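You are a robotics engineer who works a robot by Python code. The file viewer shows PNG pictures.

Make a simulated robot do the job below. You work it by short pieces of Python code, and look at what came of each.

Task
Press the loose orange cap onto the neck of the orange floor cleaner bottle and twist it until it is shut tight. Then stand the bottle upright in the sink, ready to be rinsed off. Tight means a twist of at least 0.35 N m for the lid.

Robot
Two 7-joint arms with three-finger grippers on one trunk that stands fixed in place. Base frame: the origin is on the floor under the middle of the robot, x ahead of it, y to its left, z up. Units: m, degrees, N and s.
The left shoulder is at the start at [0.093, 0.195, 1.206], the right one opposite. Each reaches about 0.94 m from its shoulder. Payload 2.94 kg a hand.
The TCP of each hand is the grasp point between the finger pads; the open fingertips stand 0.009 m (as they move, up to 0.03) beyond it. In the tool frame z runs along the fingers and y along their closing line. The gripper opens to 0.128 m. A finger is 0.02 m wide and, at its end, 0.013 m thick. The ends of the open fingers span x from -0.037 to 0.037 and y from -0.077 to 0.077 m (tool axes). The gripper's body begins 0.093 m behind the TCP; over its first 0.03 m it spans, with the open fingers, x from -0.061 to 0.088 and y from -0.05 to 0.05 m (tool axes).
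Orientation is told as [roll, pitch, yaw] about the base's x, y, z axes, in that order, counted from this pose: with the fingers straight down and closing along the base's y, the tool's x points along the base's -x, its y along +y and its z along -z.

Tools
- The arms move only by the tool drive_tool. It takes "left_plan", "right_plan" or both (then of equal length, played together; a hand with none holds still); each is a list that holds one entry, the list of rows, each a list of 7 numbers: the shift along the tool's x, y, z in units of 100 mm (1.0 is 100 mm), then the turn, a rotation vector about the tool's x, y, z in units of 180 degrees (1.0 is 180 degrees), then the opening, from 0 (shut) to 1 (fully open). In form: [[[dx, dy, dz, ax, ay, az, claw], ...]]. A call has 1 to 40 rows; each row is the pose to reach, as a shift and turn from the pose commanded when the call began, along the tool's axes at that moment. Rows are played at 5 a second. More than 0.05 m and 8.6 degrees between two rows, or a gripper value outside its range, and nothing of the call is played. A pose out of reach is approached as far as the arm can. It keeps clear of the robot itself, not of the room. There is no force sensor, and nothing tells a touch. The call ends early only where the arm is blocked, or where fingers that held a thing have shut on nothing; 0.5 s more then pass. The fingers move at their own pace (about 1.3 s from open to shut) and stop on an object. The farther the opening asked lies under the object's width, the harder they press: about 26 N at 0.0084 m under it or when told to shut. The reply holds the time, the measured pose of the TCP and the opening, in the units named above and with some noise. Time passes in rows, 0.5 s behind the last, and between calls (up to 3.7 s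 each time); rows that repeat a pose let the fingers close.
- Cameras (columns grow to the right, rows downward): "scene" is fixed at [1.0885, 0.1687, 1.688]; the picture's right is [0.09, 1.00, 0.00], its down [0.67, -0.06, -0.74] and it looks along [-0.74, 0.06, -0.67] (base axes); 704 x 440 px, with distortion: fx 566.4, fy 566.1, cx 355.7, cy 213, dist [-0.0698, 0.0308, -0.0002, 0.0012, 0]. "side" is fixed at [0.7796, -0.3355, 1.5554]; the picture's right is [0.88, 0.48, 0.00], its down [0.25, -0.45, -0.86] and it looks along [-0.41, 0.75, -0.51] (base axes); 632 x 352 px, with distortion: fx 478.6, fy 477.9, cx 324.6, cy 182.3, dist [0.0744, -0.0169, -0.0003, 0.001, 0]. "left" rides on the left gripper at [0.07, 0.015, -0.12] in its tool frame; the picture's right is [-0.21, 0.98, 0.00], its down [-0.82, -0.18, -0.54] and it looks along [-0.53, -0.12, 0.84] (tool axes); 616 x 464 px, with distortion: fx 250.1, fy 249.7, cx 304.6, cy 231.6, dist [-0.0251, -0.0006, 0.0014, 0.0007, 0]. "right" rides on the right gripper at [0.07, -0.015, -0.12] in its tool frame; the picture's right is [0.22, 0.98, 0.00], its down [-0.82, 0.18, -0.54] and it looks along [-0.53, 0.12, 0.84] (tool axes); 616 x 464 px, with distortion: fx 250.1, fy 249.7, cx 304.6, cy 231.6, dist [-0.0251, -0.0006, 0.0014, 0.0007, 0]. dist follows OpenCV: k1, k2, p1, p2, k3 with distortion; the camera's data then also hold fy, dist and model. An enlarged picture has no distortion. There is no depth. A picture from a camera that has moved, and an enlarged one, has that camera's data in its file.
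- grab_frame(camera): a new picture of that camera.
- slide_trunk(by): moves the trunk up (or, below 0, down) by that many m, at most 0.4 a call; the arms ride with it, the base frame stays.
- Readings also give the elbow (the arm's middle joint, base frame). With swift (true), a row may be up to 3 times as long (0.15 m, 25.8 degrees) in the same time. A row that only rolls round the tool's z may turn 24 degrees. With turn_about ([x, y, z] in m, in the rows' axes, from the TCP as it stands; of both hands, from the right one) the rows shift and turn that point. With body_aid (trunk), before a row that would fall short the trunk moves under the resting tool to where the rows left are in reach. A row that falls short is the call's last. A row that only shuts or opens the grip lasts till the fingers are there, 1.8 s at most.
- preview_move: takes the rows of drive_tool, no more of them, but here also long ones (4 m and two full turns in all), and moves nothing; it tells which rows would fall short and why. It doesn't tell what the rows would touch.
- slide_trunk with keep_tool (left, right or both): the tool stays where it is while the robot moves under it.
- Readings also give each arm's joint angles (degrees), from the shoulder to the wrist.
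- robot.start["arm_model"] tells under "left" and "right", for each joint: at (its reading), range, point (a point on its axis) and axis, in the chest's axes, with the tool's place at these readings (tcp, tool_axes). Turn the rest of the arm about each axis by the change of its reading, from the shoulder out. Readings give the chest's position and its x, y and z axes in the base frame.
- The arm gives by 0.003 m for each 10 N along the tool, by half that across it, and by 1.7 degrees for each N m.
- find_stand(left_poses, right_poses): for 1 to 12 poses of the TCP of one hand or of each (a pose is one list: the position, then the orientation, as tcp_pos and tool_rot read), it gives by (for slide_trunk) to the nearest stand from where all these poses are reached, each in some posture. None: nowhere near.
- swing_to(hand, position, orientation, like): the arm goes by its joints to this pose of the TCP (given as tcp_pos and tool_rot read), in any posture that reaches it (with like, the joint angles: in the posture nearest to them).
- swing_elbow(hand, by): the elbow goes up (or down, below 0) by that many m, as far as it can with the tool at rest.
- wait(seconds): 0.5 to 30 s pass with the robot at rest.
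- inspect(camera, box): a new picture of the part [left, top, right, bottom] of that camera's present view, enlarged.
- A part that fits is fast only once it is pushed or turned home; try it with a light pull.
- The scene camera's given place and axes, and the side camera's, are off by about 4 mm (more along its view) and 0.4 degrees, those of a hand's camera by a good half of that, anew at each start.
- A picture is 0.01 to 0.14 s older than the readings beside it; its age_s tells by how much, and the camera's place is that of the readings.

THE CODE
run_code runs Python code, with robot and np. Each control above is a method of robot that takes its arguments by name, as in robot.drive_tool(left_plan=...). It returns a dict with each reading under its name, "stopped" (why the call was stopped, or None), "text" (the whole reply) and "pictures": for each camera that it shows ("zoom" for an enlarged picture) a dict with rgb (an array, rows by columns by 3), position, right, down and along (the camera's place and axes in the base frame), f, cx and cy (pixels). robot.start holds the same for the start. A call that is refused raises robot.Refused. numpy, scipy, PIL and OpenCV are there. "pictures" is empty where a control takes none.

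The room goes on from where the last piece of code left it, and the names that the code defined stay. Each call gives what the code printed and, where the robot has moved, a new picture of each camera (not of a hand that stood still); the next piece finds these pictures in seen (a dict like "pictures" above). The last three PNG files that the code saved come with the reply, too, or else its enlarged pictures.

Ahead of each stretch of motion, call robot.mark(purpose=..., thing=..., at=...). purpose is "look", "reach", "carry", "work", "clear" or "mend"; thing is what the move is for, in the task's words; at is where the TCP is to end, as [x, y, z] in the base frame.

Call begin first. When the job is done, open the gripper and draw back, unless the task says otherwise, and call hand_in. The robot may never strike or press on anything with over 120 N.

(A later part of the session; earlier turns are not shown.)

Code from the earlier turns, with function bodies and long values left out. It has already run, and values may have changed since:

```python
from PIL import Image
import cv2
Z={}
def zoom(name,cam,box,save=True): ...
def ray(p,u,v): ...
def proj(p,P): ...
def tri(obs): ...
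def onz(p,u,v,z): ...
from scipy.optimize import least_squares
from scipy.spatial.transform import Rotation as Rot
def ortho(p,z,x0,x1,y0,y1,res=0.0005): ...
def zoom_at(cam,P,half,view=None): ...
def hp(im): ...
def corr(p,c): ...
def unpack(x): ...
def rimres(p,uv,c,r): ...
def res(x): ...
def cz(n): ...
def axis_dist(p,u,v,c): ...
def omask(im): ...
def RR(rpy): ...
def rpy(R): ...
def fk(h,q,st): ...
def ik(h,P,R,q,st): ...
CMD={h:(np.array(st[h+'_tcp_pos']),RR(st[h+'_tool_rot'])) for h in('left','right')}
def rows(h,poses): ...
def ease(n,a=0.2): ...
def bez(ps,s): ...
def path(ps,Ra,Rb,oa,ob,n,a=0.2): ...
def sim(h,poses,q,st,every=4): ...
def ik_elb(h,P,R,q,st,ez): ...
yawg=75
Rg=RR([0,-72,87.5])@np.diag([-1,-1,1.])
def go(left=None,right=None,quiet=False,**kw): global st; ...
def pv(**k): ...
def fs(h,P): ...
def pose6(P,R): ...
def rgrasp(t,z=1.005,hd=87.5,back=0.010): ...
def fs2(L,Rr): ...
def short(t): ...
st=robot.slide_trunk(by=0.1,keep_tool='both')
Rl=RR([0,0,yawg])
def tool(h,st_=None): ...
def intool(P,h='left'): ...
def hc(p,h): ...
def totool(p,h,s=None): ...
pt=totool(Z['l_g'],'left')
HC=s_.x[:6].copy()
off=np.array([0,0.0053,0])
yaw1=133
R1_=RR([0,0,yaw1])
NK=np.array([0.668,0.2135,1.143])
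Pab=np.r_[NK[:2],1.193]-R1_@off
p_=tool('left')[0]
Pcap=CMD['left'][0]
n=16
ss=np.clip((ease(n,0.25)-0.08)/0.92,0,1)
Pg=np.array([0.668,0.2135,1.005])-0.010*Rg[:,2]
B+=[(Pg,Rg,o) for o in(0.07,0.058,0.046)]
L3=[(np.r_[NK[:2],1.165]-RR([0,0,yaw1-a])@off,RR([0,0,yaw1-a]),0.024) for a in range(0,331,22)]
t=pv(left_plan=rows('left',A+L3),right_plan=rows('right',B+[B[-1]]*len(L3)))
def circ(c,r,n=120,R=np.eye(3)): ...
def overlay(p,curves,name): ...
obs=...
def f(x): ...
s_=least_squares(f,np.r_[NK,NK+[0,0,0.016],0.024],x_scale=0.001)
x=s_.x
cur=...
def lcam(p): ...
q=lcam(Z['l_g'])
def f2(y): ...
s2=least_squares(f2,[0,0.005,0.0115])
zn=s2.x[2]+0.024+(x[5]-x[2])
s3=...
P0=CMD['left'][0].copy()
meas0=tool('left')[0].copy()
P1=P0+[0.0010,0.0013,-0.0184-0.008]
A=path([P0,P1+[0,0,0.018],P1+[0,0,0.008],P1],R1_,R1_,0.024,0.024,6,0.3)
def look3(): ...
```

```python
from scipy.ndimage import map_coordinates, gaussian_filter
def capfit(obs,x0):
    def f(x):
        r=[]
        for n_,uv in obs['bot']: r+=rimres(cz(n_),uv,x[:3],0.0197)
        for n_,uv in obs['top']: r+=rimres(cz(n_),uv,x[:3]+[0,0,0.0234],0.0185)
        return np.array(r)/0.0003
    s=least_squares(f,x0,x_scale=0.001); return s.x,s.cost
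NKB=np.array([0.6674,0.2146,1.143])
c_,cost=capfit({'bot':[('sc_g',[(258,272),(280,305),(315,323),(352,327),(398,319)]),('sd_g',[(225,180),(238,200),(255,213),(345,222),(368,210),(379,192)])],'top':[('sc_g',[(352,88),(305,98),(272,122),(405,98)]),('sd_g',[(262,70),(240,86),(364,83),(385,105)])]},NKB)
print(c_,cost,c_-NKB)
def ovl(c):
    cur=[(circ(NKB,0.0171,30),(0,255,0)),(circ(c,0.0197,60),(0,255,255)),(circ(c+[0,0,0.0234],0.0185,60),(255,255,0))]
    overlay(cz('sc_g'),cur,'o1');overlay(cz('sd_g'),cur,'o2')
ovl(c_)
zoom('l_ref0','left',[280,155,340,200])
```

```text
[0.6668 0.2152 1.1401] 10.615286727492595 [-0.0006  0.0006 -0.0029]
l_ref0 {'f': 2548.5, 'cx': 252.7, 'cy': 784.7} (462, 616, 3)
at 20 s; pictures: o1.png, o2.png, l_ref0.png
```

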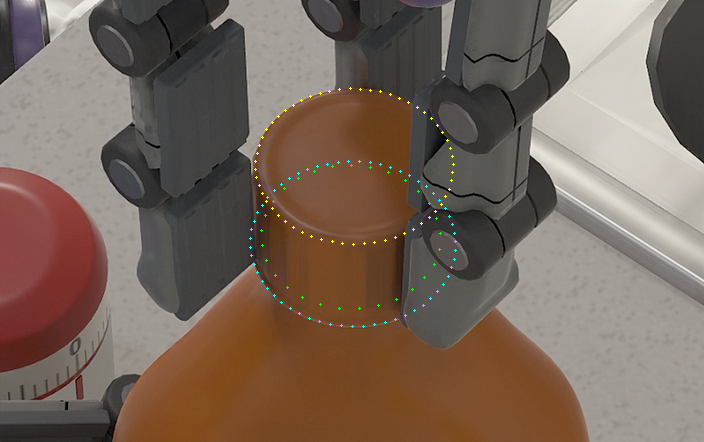

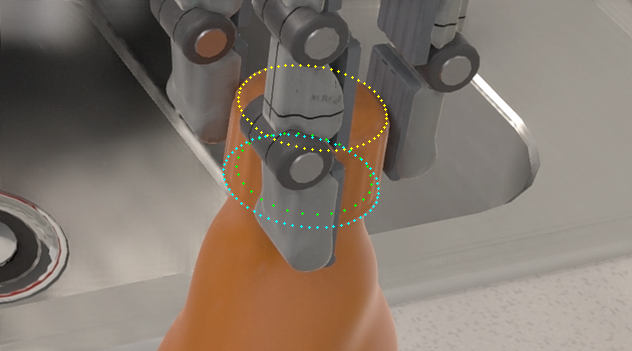

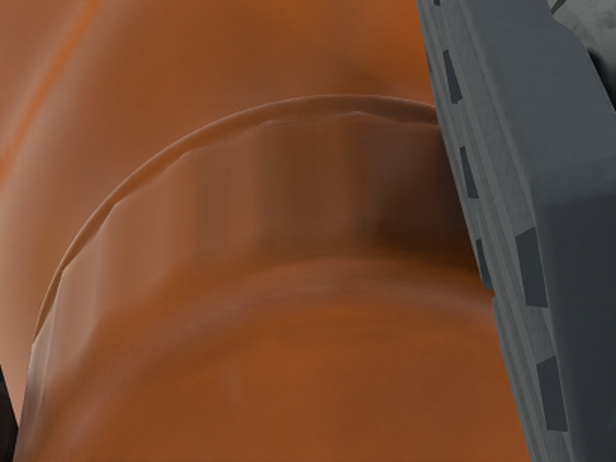

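```python
off=np.array([0.0002,0.0055,0])
AX=CMD['left'][0]+R1_@off; yaw=yaw1; 
zoom('r_ref0','right',[20,20,140,110],False)
def twist(by,n,dz=0,o=0.020,a=0.2,dxy=(0,0)):
    global yaw,AX
    A=[]
    d=np.r_[dxy,dz]
    for s in ease(n,a):
        R_=RR([0,0,yaw-by*s]); A.append((AX+d*s-R_@off,R_,o))
    robot.mark(purpose='work',thing='twist the orange cap tight',at=A[-1][0].tolist())
    r=go(left=A,quiet=True); yaw-=by; AX=AX+d
    p,R_=tool('left'); lag=(st['left_tool_rot'][2]-yaw+180)%360-180
    print('turned',yaw1-yaw,'lag',round(lag,2),'rot',st['left_tool_rot'],'axis err',(p+R_@off-AX)*1000,'z',p[2],'open',st['left_opening'],'q',st['left_joint angles'],'right',st['right_tcp_pos'],st['right_tool_rot'],st['right_opening'])
    return lag
try: twist(225,17,-0.0015,dxy=(0.0004,-0.0004))
except robot.Refused as e:
    print(e)
look3(); zoom('l_ref','left',[280,155,340,200])
```

```text
r_ref0 {'f': 1120.7, 'cx': 1368.1, 'cy': 1020.2} (462, 616, 3)
turned 225 lag 0.1 rot [-0.3, -0.1, -91.9] axis err [-0.5866 -0.7998  5.1709] z 1.1703 open 0.0289 q [94.4, 54.3, -63.3, 66.9, 90.0, -98.9, -58.8] right [0.667, 0.2041, 1.0085] [0.4, 71.8, -92.1] 0.0604
l_g {'f': 816.0, 'cx': 257.4, 'cy': 401.7} (462, 616, 3)
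sd_g {'f': 2589.7, 'cx': -330.1, 'cy': -122.2} (351, 632, 3)
sc_g {'f': 3546.7, 'cx': 287.3, 'cy': -357.2} (442, 704, 3)
l_ref {'f': 2548.5, 'cx': 252.7, 'cy': 784.7} (462, 616, 3)
at 24 s; pictures: scene, left, side, sd_g.png, sc_g.png, l_ref.png
```

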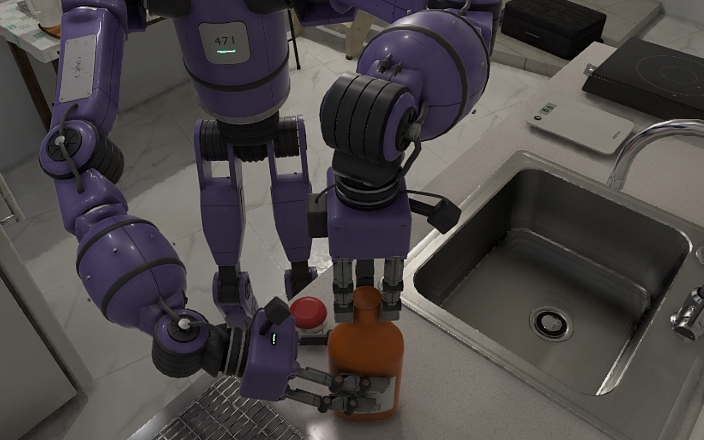

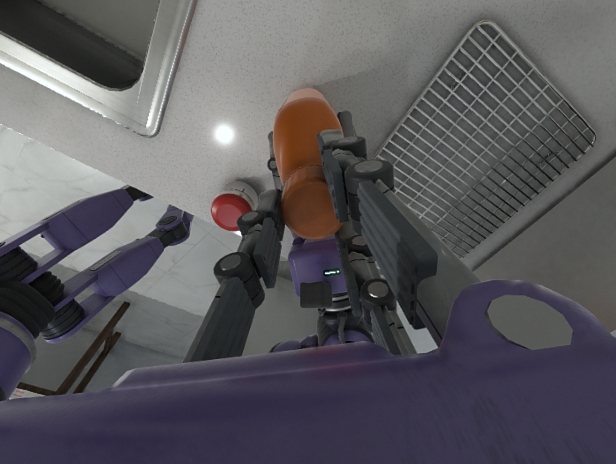

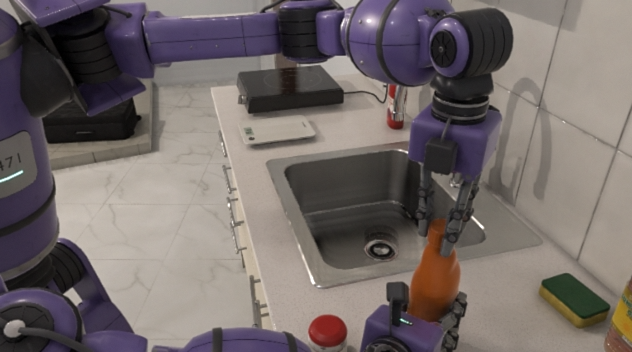

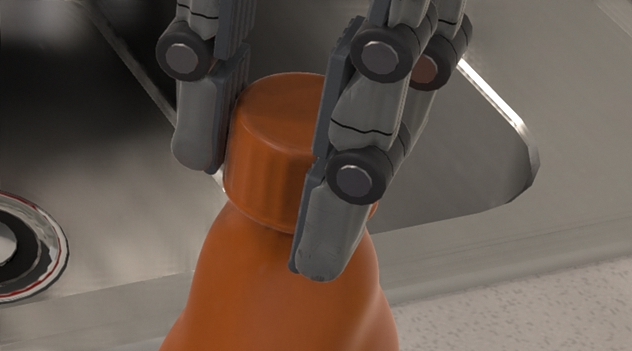

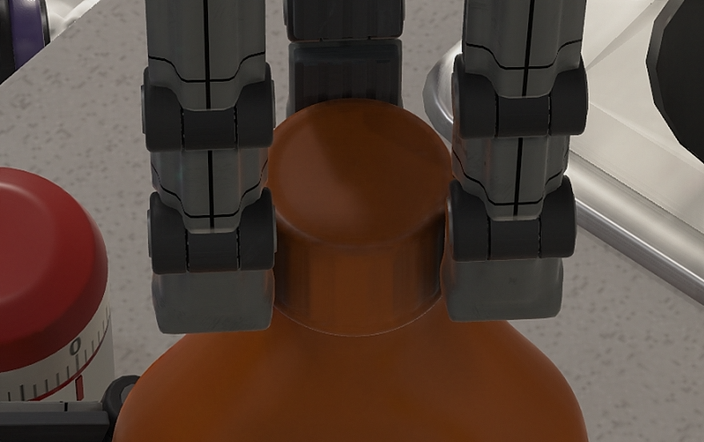

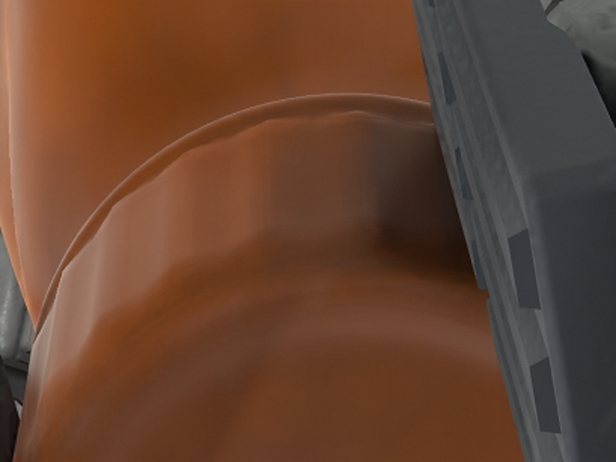

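```python
lag=twist(60,6,-0.0002,a=0.3)
zoom('l_ref1','left',[280,155,340,200],False)
if lag<0.7:
    lag=twist(45,5,-0.0002,a=0.3)
zoom('sd_g','side',[400,205,490,270]);zoom('sc_g','scene',[321,270,411,340]); zoom('l_ref','left',[280,155,340,200])
```

```text
turned 285 lag 1.7 rot [-0.3, 0.0, -150.3] axis err [-0.6914 -0.8956  5.0712] z 1.17 open 0.0295 q [94.2, 54.1, -63.3, 65.9, 89.5, -98.7, -118.1] right [0.6682, 0.2062, 1.008] [1.7, 71.7, -92.3] 0.0604
l_ref1 {'f': 2548.5, 'cx': 252.7, 'cy': 784.7} (462, 616, 3)
sd_g {'f': 2589.7, 'cx': -330.1, 'cy': -122.2} (351, 632, 3)
sc_g {'f': 3546.7, 'cx': 287.3, 'cy': -357.2} (442, 704, 3)
l_ref {'f': 2548.5, 'cx': 252.7, 'cy': 784.7} (462, 616, 3)
at 25 s; pictures: scene, left, side, sd_g.png, sc_g.png, l_ref.png
```

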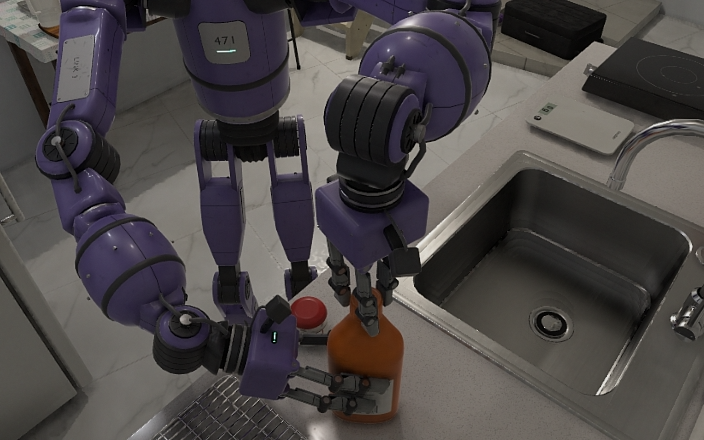

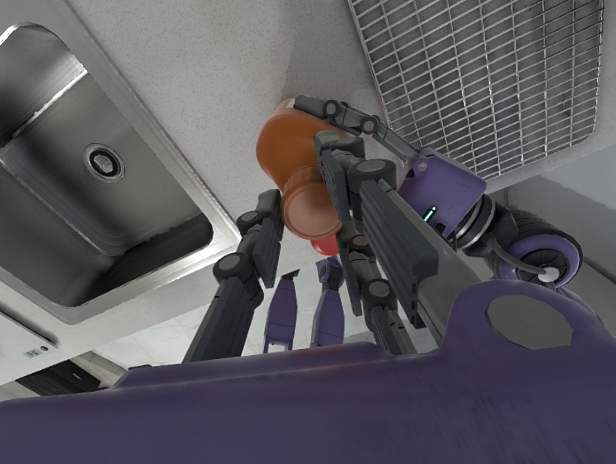

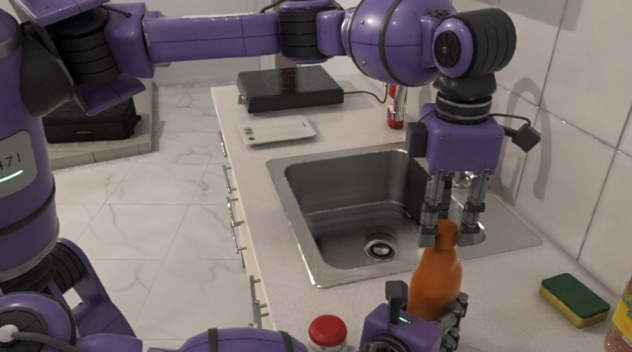

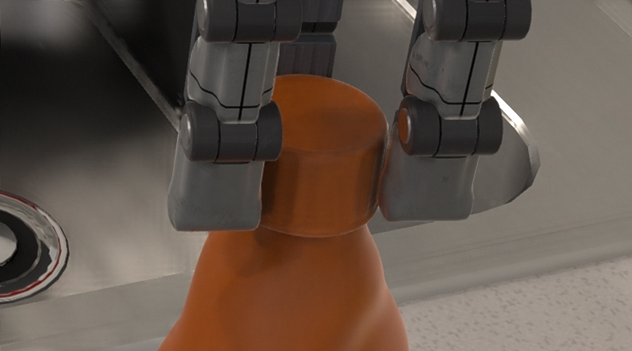

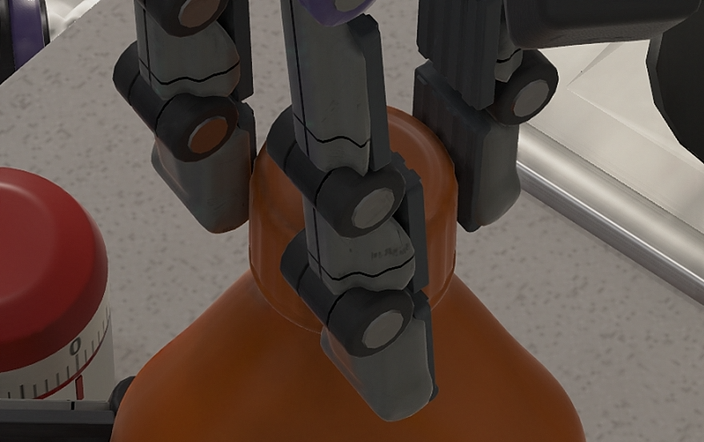

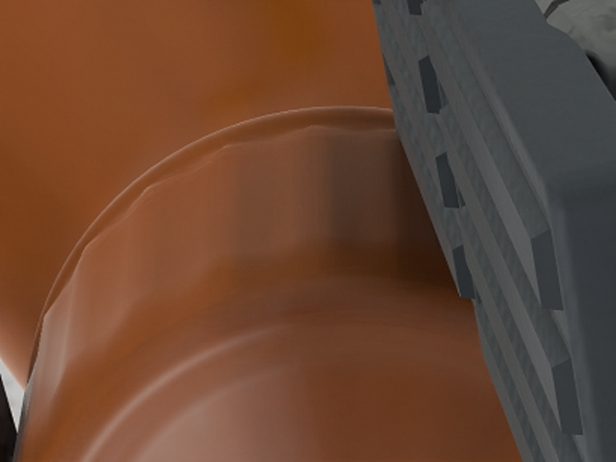

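```python
print('right twist',np.degrees(Rot.from_matrix(RR([1.7,71.7,-92.3])@RR([0.4,71.8,-92.1]).T).as_rotvec()))
zoom('sc_dr','scene',[515,295,590,350]);zoom('sd_dr','side',[350,230,412,268]);zoom('l_dr','left',[70,130,140,195])
Rk=RR([0,0,-150.5])
Pa=AX-Rk@off; Pl=Pa.copy();Pl[2]=1.205
SK=np.array([0.447,0.48,0.0])-Rk@off
A=path([Pa,Pl],Rk,Rk,0.02,0.02,4)+path([Pl,Pl+[-0.06,0.08,0.02],SK+[0,0,1.23],SK+[0,0,1.23],SK+[0,0,1.12],SK+[0,0,0.99]],Rk,Rk,0.02,0.02,22)+path([SK+[0,0,0.99],SK+[-0.02,-0.04,1.2]],Rk,Rk,0.06,0.06,6)
print(np.array([a[0] for a in A]).round(3))
print(pv(left_plan=rows('left',A)))
```

```text
right twist [-0.1156 -0.403  -1.4346]
sc_dr {'f': 4425.4, 'cx': -1201.4, 'cy': -645.1} (442, 704, 3)
sd_dr {'f': 4417.0, 'cx': -202.4, 'cy': -439.4} (351, 632, 3)
l_dr {'f': 1695.6, 'cx': 1695.4, 'cy': 715.1} (462, 616, 3)
[[0.667 0.219 1.172]
 [0.667 0.219 1.185]
 [0.667 0.219 1.197]
 [0.667 0.219 1.205]
 [0.665 0.221 1.206]
 [0.658 0.23  1.207]
 [0.646 0.245 1.21 ]
 [0.627 0.269 1.214]
 [0.602 0.299 1.217]
 [0.576 0.33  1.22 ]
 [0.551 0.36  1.22 ]
 [0.528 0.387 1.22 ]
 [0.508 0.411 1.217]
 [0.491 0.431 1.212]
 [0.476 0.447 1.204]
 [0.465 0.46  1.193]
 [0.457 0.47  1.178]
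 [0.451 0.476 1.16 ]
 [0.448 0.481 1.139]
 [0.446 0.483 1.114]
 [0.445 0.484 1.085]
 [0.444 0.485 1.054]
 [0.444 0.485 1.027]
 [0.444 0.485 1.007]
 [0.444 0.485 0.994]
 [0.444 0.485 0.99 ]
 [0.442 0.481 1.008]
 [0.438 0.473 1.051]
 [0.434 0.465 1.095]
 [0.43  0.456 1.139]
 [0.426 0.448 1.182]
 [0.424 0.445 1.2  ]]
every row is in reach
at 25 s; pictures: scene, side, sc_dr.png, sd_dr.png, l_dr.png
```

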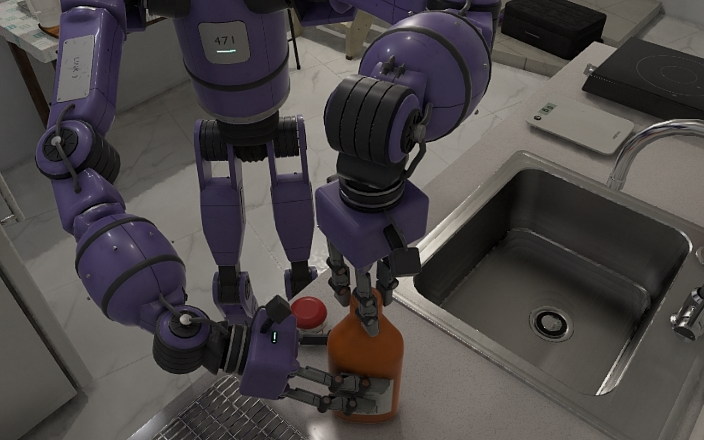

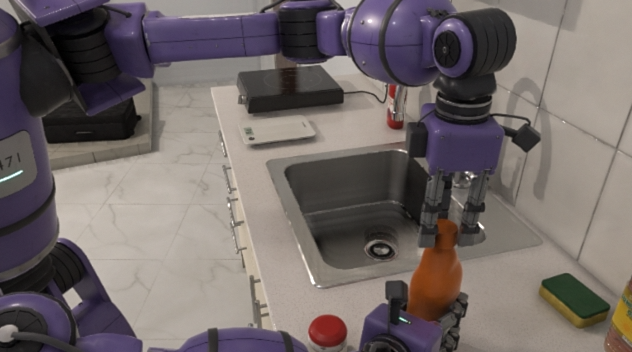

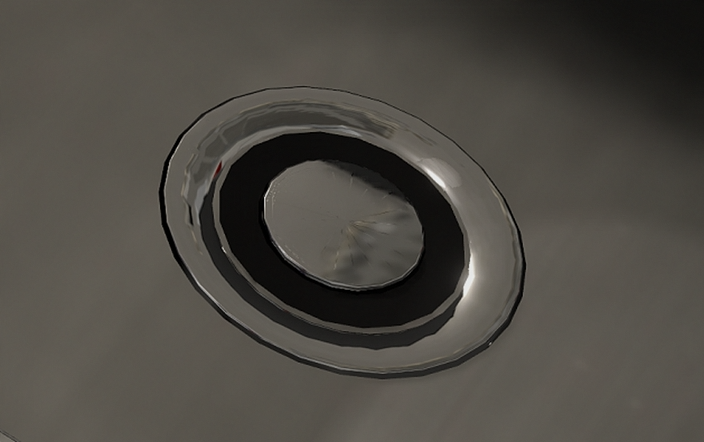

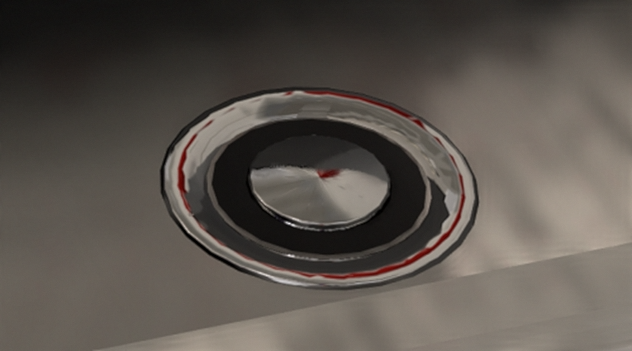

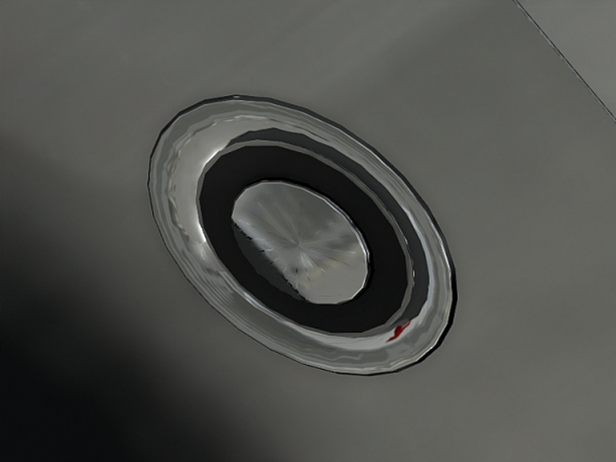

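```python
ob=[('sc_dr',[(159,205),(300,86),(526,265),(390,379),(200,115),(470,160),(220,315),(495,343)]),('sd_dr',[(160,178),(300,86),(480,200),(330,290),(200,113),(440,130),(210,253)])]
s_=least_squares(lambda x:np.concatenate([rimres(cz(n),uv,x[:3],x[3]) for n,uv in ob])/0.0005,[0.43,0.62,0.735,0.05],x_scale=0.001);print('drain',s_.x,s_.cost)
Pr=CMD['right'][0]; Pback=Pr-0.22*Rg[:,2]+[-0.02,0,0.02]
B=[(Pr,Rg,0.075),(Pr,Rg,0.095)]+path([Pr,Pr-0.14*Rg[:,2],Pback],Rg,Rg,0.10,0.10,9,0.35)
Pe=Pa+[0,0,0.004]
A=[(Pe,Rk,0.02)]*6+path([Pe,Pl],Rk,Rk,0.02,0.02,5,0.35)
robot.mark(purpose='clear',thing='orange floor cleaner bottle (right hand lets go)',at=Pback.tolist())
go(left=A,right=B)
zoom('sd_g','side',[380,190,510,352]);zoom('sc_g','scene',[290,250,440,425]); zoom('r_g','right',[230,0,430,240])
```

```text
drain [0.4307 0.6232 0.7377 0.0462] 2.999712991897307
clock: 29.1
left_tcp_pos: [0.6659, 0.2177, 1.2079]
left_tool_rot: [-0.1, 0.3, -150.4]
left_opening: 0.0291
left_joint angles: [97.4, 54.6, -61.8, 65.2, 90.0, -102.3, -118.3]
left_elbow: [0.3692, 0.367, 1.3732]
right_tcp_pos: [0.6394, -0.0053, 1.0939]
right_tool_rot: [0.3, 72.1, -92.2]
right_opening: 0.0999
right_joint angles: [70.4, 50.9, -60.3, 72.3, -30.4, 52.6, -86.8]
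right_elbow: [0.3354, -0.3926, 1.2231]
left joints allow a turn about the tool's z of: [50.0, -290.0]
right joints allow a turn about the tool's z of: [170.0, -100.0]
trunk travel left (down, up): [-0.522, 0.025]
chest position: [0.0064, -0.0, 1.3204]
chest axes: [[0.9746, 0.0, -0.224], [0.0, 1.0, -0.0002], [0.224, 0.0002, 0.9746]]
sd_g {'f': 1045.9, 'cx': 55.8, 'cy': -16.9} (351, 632, 3)
sc_g {'f': 1410.1, 'cx': 328.7, 'cy': -92.3} (442, 704, 3)
r_g {'f': 464.6, 'cx': 259.2, 'cy': 446.3} (462, 616, 3)
at 29 s; pictures: scene, right, left, side, sd_g.png, sc_g.png, r_g.png
```

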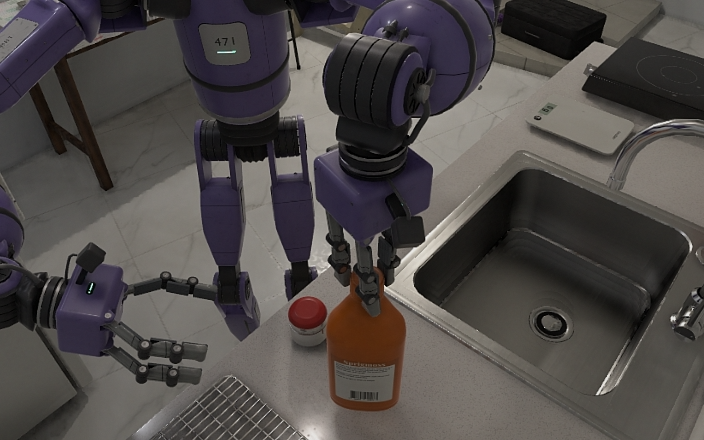

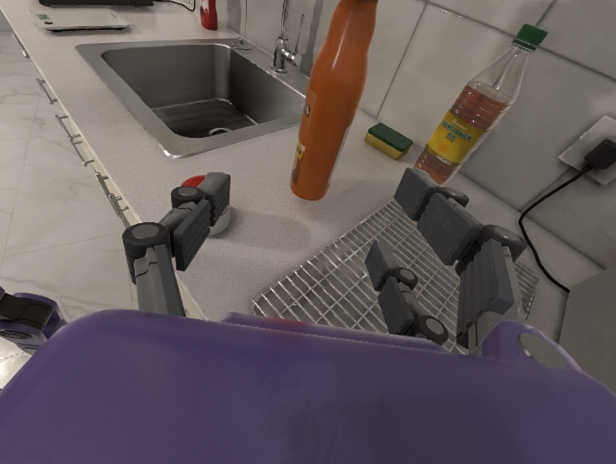

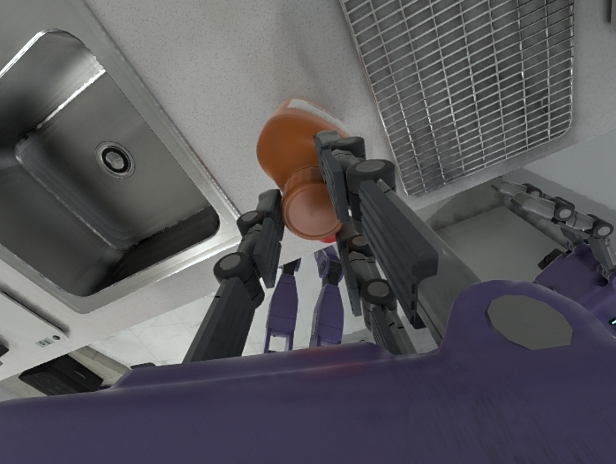

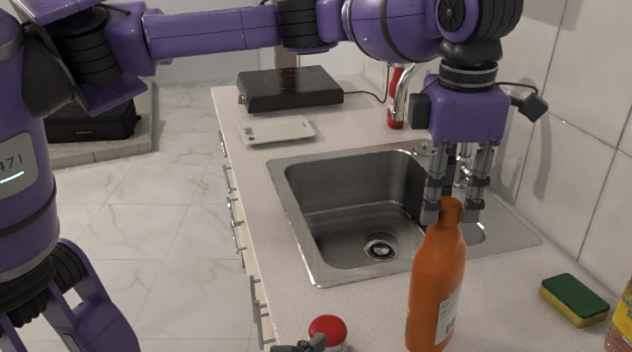

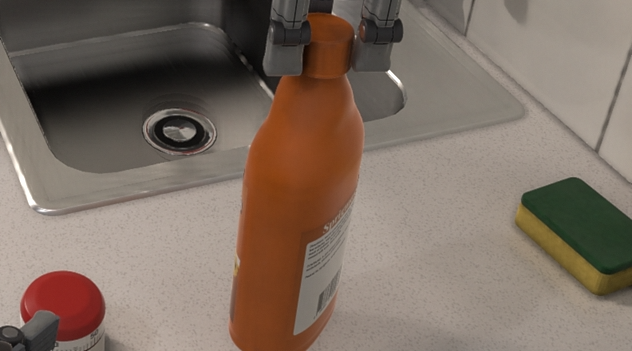

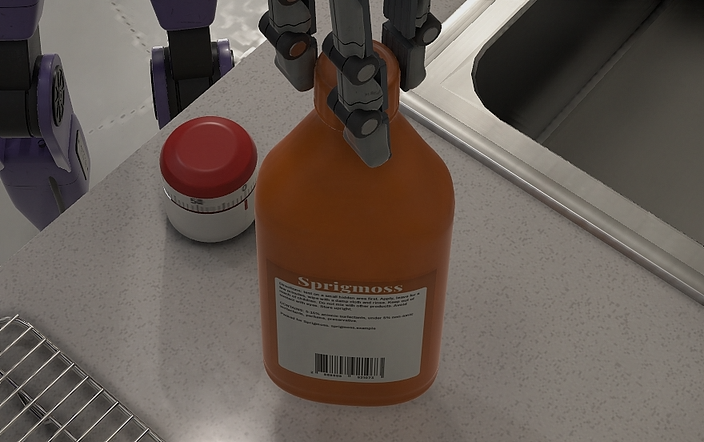

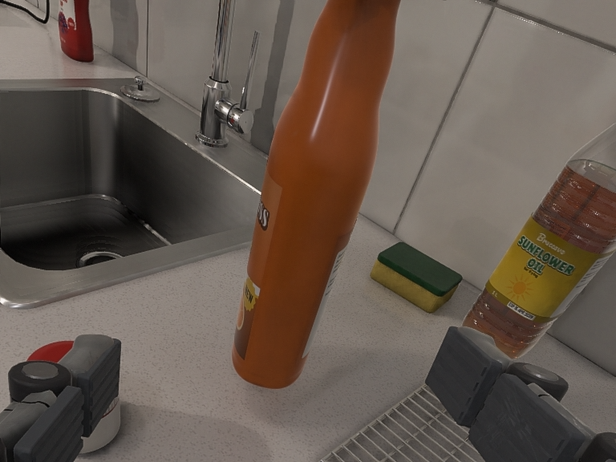

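```python
Pd=SK+[0,0,0.994]
A=path([Pl,Pl+[-0.06,0.08,0.012],SK+[0,0,1.225],SK+[0,0,1.23],SK+[0,0,1.12],SK+[0,0,1.003]],Rk,Rk,0.02,0.02,24,0.25)+[(SK+[0,0,z],Rk,0.02) for z in(1.0,0.997,0.994)]
nrm=np.array([-0.726,0.688])
print([(round(float(((a[0]+Rk@off)[:2]-[0.4767,0.3368])@nrm),3),round(a[0][2]-0.259,3)) for a in A])
t=pv(left_plan=rows('left',A));print(t)
if 'every row' in t:
    robot.mark(purpose='carry',thing='orange floor cleaner bottle into the sink',at=Pd.tolist())
    go(left=A); print('err',tool('left')[0]-Pd)
    zoom('sd_g','side',[290,130,470,290]);zoom('sc_g','scene',[410,220,590,360]); zoom('l_g','left',[230,60,400,250])
```

```text
[(-0.222, np.float64(0.946)), (-0.215, np.float64(0.947)), (-0.201, np.float64(0.948)), (-0.181, np.float64(0.95)), (-0.153, np.float64(0.952)), (-0.117, np.float64(0.955)), (-0.078, np.float64(0.956)), (-0.04, np.float64(0.957)), (-0.006, np.float64(0.956)), (0.024, np.float64(0.954)), (0.05, np.float64(0.949)), (0.071, np.float64(0.942)), (0.088, np.float64(0.932)), (0.1, np.float64(0.92)), (0.109, np.float64(0.903)), (0.114, np.float64(0.884)), (0.118, np.float64(0.861)), (0.119, np.float64(0.835)), (0.12, np.float64(0.809)), (0.12, np.float64(0.786)), (0.12, np.float64(0.768)), (0.12, np.float64(0.755)), (0.12, np.float64(0.747)), (0.12, np.float64(0.744)), (0.12, np.float64(0.741)), (0.12, np.float64(0.738)), (0.12, np.float64(0.735))]
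every row is in reach
clock: 34.9
left_tcp_pos: [0.4427, 0.4832, 0.9995]
left_tool_rot: [0.1, 0.2, -150.4]
left_opening: 0.0288
left_joint angles: [60.0, 98.2, -68.8, 100.2, 96.7, -64.8, -133.2]
left_elbow: [0.1447, 0.5451, 1.3749]
right_tcp_pos: [0.6391, -0.0064, 1.0932]
right_tool_rot: [0.3, 72.2, -92.2]
right_opening: 0.0999
right_joint angles: [71.0, 51.1, -61.7, 72.0, -28.9, 52.3, -87.8]
right_elbow: [0.339, -0.3929, 1.2238]
left joints allow a turn about the tool's z of: [30.0, -300.0]
trunk travel left (down, up): [-0.522, 0.025]
chest position: [0.0052, 0.0002, 1.3205]
chest axes: [[0.9752, 0.0001, -0.2215], [0.0, 1.0, 0.0002], [0.2215, -0.0002, 0.9751]]
err [-0.0014 -0.0015  0.0055]
sd_g {'f': 1051.9, 'cx': 195.3, 'cy': 114.8} (351, 632, 3)
sc_g {'f': 1758.4, 'cx': -101.1, 'cy': -21.9} (442, 704, 3)
l_g {'f': 596.5, 'cx': 283.0, 'cy': 417.9} (462, 616, 3)
at 35 s; pictures: scene, left, side, sd_g.png, sc_g.png, l_g.png
```

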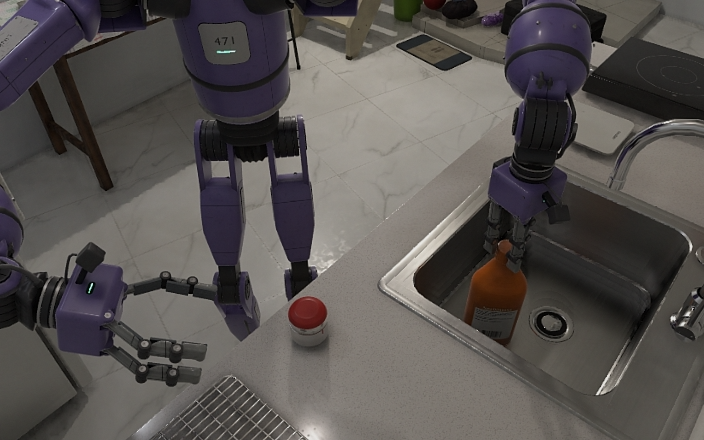

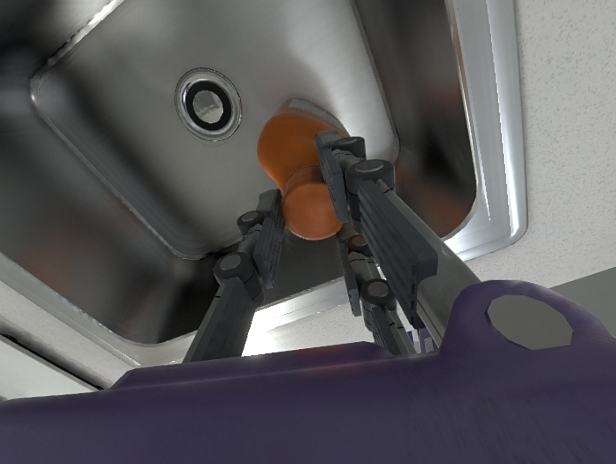

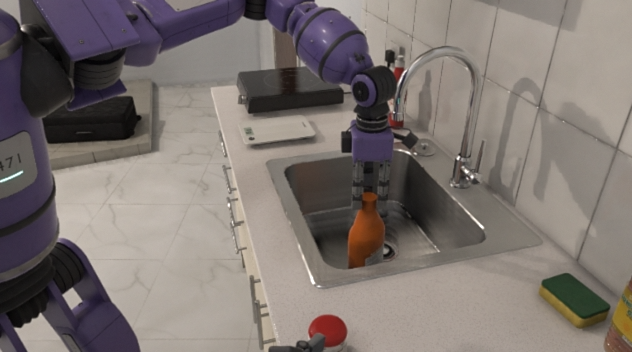

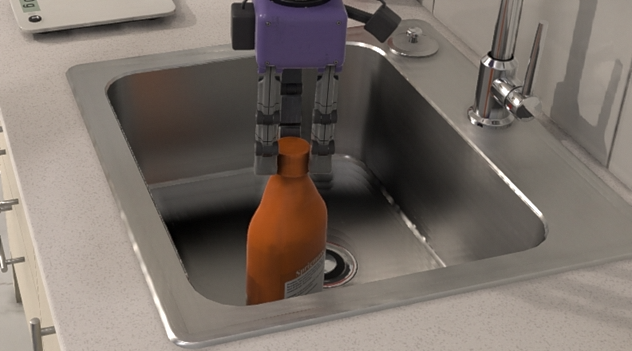

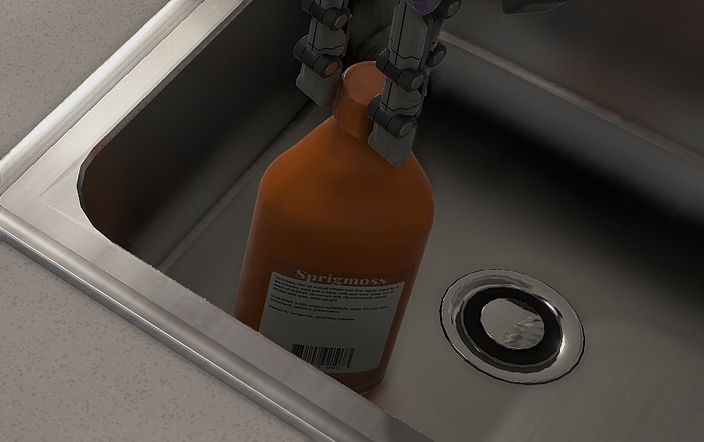

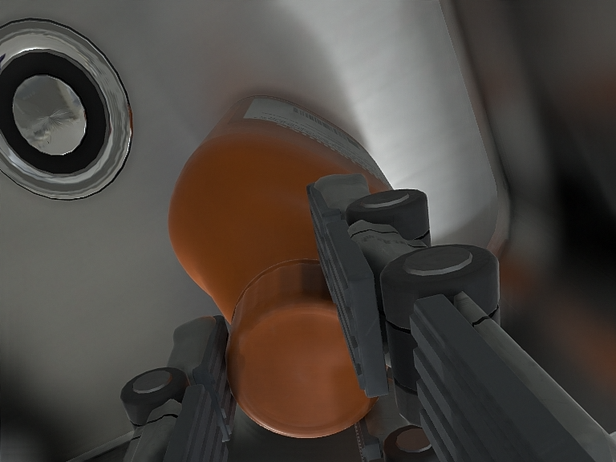

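```python
Pend=Pd+[-0.04,-0.07,0.19]
A=[(Pd,Rk,0.04),(Pd,Rk,0.06)]+path([Pd,Pd+[0,0,0.13],Pend],Rk,Rk,0.068,0.10,9,0.35)
t=pv(left_plan=rows('left',A));print(t)
if 'every row' in t:
    robot.mark(purpose='clear',thing='orange floor cleaner bottle',at=Pend.tolist())
    go(left=A)
    zoom('sd_g','side',[320,180,420,280]);zoom('sc_g','scene',[440,225,570,355]); zoom('sc_t','scene',[268,285,348,350])
```

```text
every row is in reach
clock: 38.9
left_tcp_pos: [0.4036, 0.4127, 1.1854]
left_tool_rot: [0.2, -0.1, -150.7]
left_opening: 0.0996
left_joint angles: [71.1, 109.8, -54.8, 115.1, 108.0, -85.3, -124.1]
left_elbow: [0.0883, 0.5406, 1.4375]
right_tcp_pos: [0.6384, -0.0062, 1.0944]
right_tool_rot: [0.4, 72.2, -92.3]
right_opening: 0.0999
right_joint angles: [71.1, 51.2, -61.7, 72.2, -28.9, 52.2, -87.7]
right_elbow: [0.339, -0.3929, 1.2238]
left joints allow a turn about the tool's z of: [40.0, -290.0]
trunk travel left (down, up): [-0.522, 0.025]
chest position: [0.0055, 0.0005, 1.3203]
chest axes: [[0.975, 0.0, -0.2222], [0.0, 1.0, 0.0], [0.2222, 0.0, 0.975]]
sd_g {'f': 1682.3, 'cx': 157.0, 'cy': 8.0} (351, 632, 3)
sc_g {'f': 1897.0, 'cx': -152.6, 'cy': -40.3} (442, 704, 3)
sc_t {'f': 3801.4, 'cx': 674.1, 'cy': -484.3} (442, 704, 3)
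at 39 s; pictures: scene, left, side, sd_g.png, sc_g.png, sc_t.png
```

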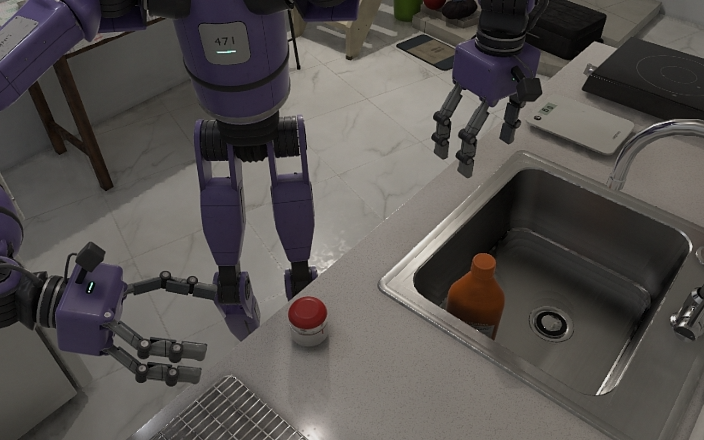

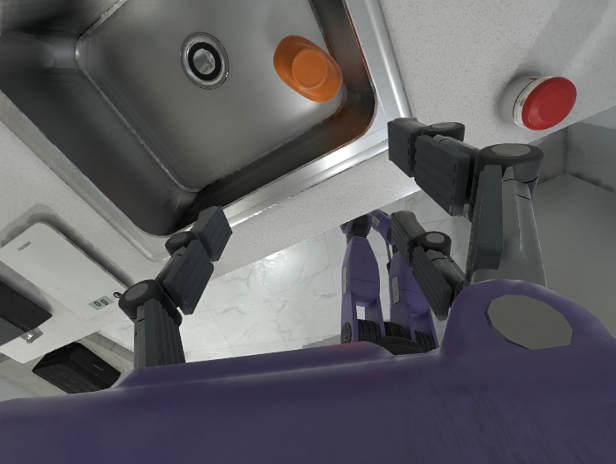

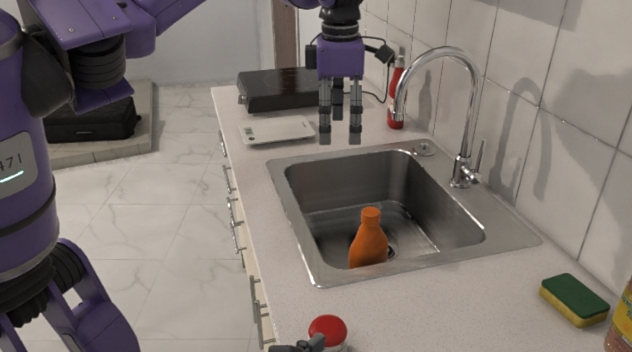

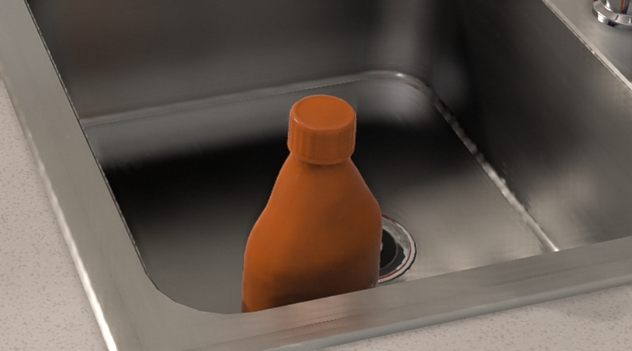

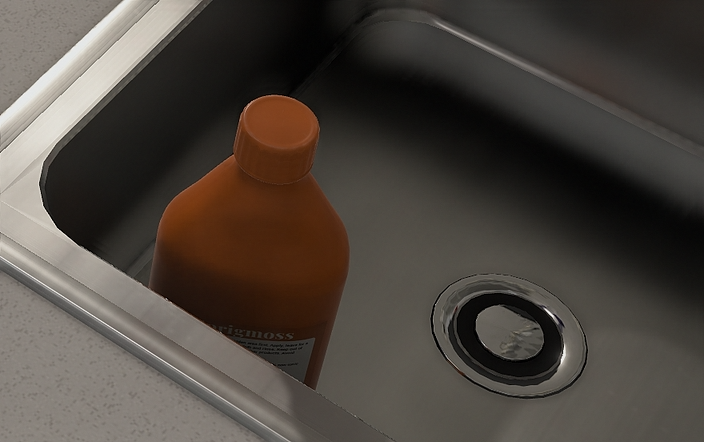

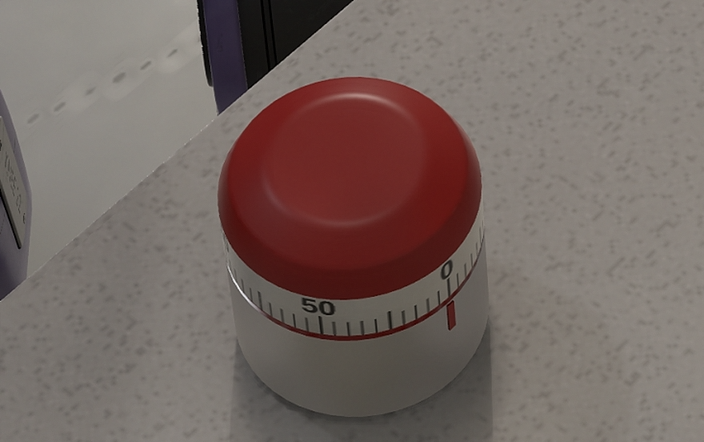

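```python
print('cap top',tri([(cz('sc_g'),279,123),(cz('sd_g'),323,113)]))
zoom('l_f','left',[262,22,358,118]);zoom('sc_f','scene',[455,245,515,295]);zoom('sd_f','side',[345,200,397,240])
```

```text
cap top (array([0.4735, 0.4318, 0.9908]), [np.float64(0.0008), np.float64(0.0008)])
l_f {'f': 1151.4, 'cx': 283.2, 'cy': 989.7} (462, 616, 3)
sc_f {'f': 4960.6, 'cx': -785.2, 'cy': -281.5} (442, 704, 3)
sd_f {'f': 4198.9, 'cx': -90.1, 'cy': -155.5} (351, 632, 3)
at 39 s; pictures: l_f.png, sc_f.png, sd_f.png
```

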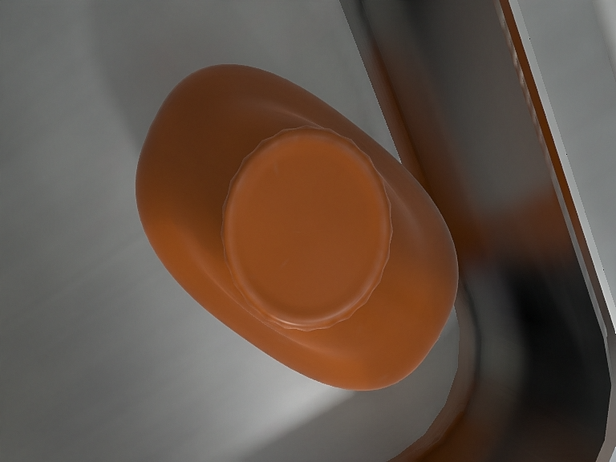

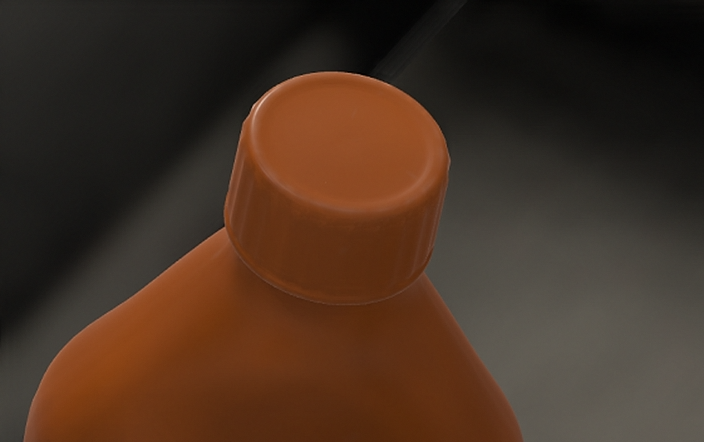

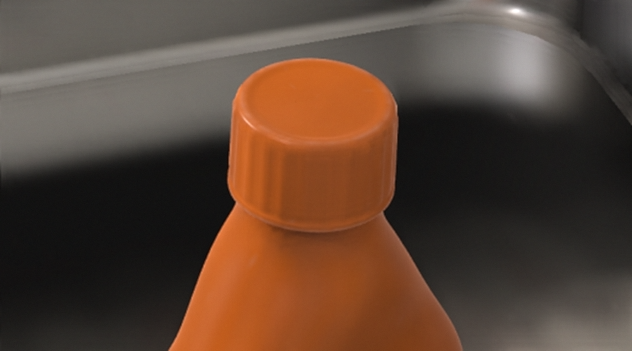

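```python
def lworld(p):
    q=lcam(p); P,R=tool('left'); q['position']=P+R@q['position']
    for k in('right','down','along'): q[k]=R@q[k]
    return q
lw=lworld(Z['l_f'])
ct=onz(lw,308,224,0.9908);print('cap by hand cam',ct)
out=np.array([onz(lw,u,v,0.892)[:2] for u,v in[(228,64),(175,88),(145,140),(136,190),(155,250),(200,305),(290,366),(360,390),(415,365),(450,310),(459,265),(440,210),(400,165),(300,88)]])
def se(x):
    c,s=np.cos(x[2]),np.sin(x[2]); d=out-x[:2]; a=d@[c,s]; b=d@[-s,c]
    return ((np.abs(a/x[3])**2.7+np.abs(b/x[4])**2.7)**(1/2.7)-1)*100
s_=least_squares(se,[0.47,0.43,1.2,0.049,0.031],x_scale=[.001,.001,.02,.001,.001]);print('body',s_.x,np.degrees(s_.x[2]),s_.cost)
print('tilt deg',np.degrees(np.linalg.norm(ct[:2]-s_.x[:2])/0.099))
print('gap to rim line',((out-[0.4767,0.3368])@nrm).min())
c_,cost=capfit({'bot':[('sc_f',[(226,230),(250,272),(290,296),(340,305),(390,296),(425,270)]),('sd_f',[(229,190),(255,220),(312,232),(365,222),(393,195)])],'top':[('sc_f',[(330,71),(280,83),(400,88),(435,118)]),('sd_f',[(312,58),(262,69),(365,70)])]},np.array([0.4735,0.4318,0.967]));print(c_,cost)
def sec(z):
    a=np.linspace(0,2*np.pi,80);c,s=np.cos(s_.x[2]),np.sin(s_.x[2])
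    u=0.0485*np.sign(np.cos(a))*np.abs(np.cos(a))**(2/2.7);v=0.0305*np.sign(np.sin(a))*np.abs(np.sin(a))**(2/2.7)
    return np.stack([c_[0]+u*c-v*s,c_[1]+u*s+v*c,z+0*a],1)
cur=[(sec(z),(0,255,255)) for z in(0.74,0.79,0.84,0.89)]
overlay(cz('sc_g'),cur,'o1');overlay(cz('sd_g'),cur,'o2')
old=Z['sc_f']['rgb'].copy()
st=robot.wait(seconds=0.5)
zoom('sc_f','scene',[455,245,515,295],False)
print('changed px',(omask(old)^omask(Z['sc_f']['rgb'])).sum(),'of',omask(old).sum(), cv2.phaseCorrelate(old[...,0].astype(np.float32),Z['sc_f']['rgb'][...,0].astype(np.float32)))
```

```text
cap by hand cam [0.476  0.4287 0.9908]
body [0.4739 0.4286 1.3199 0.05   0.0309] 75.6254362783959 2.64868144305476
tilt deg 1.188131834488452
gap to rim line 0.025689647902627927
[0.4708 0.4334 0.9659] 20.16635070584841
sc_f {'f': 4960.6, 'cx': -785.2, 'cy': -281.5} (442, 704, 3)
changed px 585 of 109495 ((-0.0435634995336045, 0.7172629378247848), 0.936994639078776)
at 40 s; pictures: scene, side, o1.png, o2.png
```

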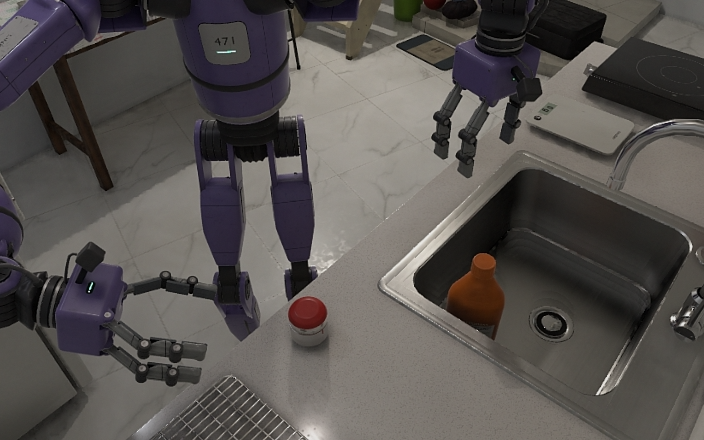

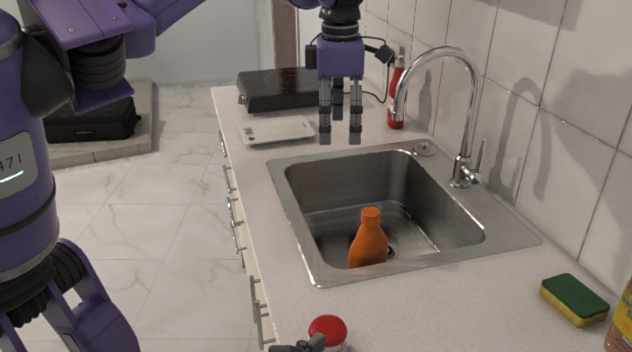

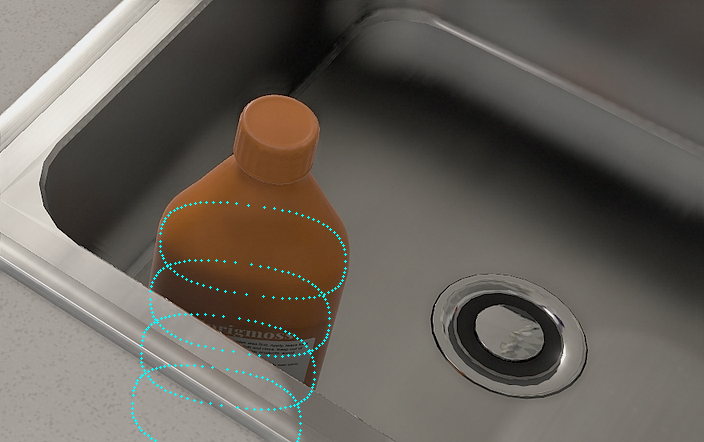

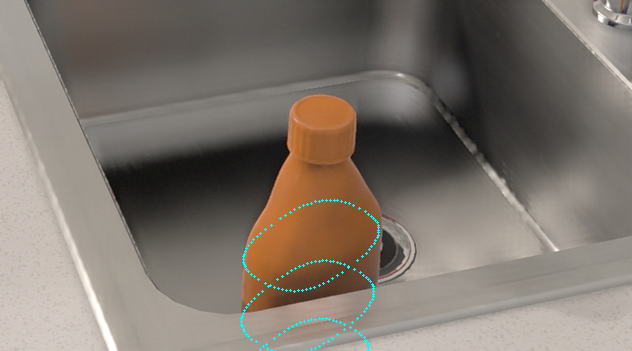

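```python
def unwrap(p,c,r0,r1,z,a0=0,a1=360):
    a=np.radians(np.arange(a0,a1,0.25)); r=np.linspace(r0,r1,120)
    A_,R_=np.meshgrid(a,r); P=np.stack([c[0]+R_*np.cos(A_),c[1]+R_*np.sin(A_),z+0*A_],-1).reshape(-1,3)
    uv=proj(p,P).reshape(len(r),len(a),2).astype(np.float32); return cv2.remap(p['rgb'],uv[...,0],uv[...,1],cv2.INTER_CUBIC)
zoom('l_f2','left',[286,46,334,94],False); lw2=lworld(Z['l_f2'])
U=unwrap(lw2,ct,0.016,0.023,0.987)
# before release (hand picture at 35 s)
qb=lcam(Z['l_g']); Rb=RR([0.1,0.2,-150.4]); Pb=np.array([0.4427,0.4832,0.9995]); qb['position']=Pb+Rb@qb['position']
for k in('right','down','along'): qb[k]=Rb@qb[k]
cb=Pb+Rb@np.array([0.0003,0.0055,0.031])
U2=unwrap(qb,cb,0.015,0.022,cb[2])
im=np.vstack([U,U2]).astype(float); im=np.clip((im-30)*1.9,0,255).astype(np.uint8)
for a in range(0,360,15): cv2.line(im,(a*4,115),(a*4,125),(0,255,255),1); cv2.putText(im,str(a),(a*4,112),0,0.4,(0,255,255))
Image.fromarray(im).save('ribs.png'); Image.fromarray(Z['l_f2']['rgb']).save('captop.png')
Image.fromarray(cv2.resize(Z['l_g']['rgb'][240:340,215:345],None,fx=6,fy=6,interpolation=cv2.INTER_CUBIC)).save('before.png')
pb=dict(cz('sc_g'));pb.update(f=1758.4,cx=-101.1,cy=-21.9)
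A_=onz(pb,272,272,0.8245);B_=onz(pb,407,286,0.8245);print('heading before',np.degrees(np.arctan2(*(B_-A_)[1::-1])))
pb.update(f=1410.1,cx=328.7,cy=-92.3);A_=onz(pb,275,278,1.033);B_=onz(pb,427,287,1.033);print('heading lifted',np.degrees(np.arctan2(*(B_-A_)[1::-1])))
```

```text
l_f2 {'f': 2304.9, 'cx': 258.0, 'cy': 1744.8} (462, 616, 3)
heading before 77.58231849122426
heading lifted 81.25673800497339
at 40 s; pictures: ribs.png, captop.png, before.png
```

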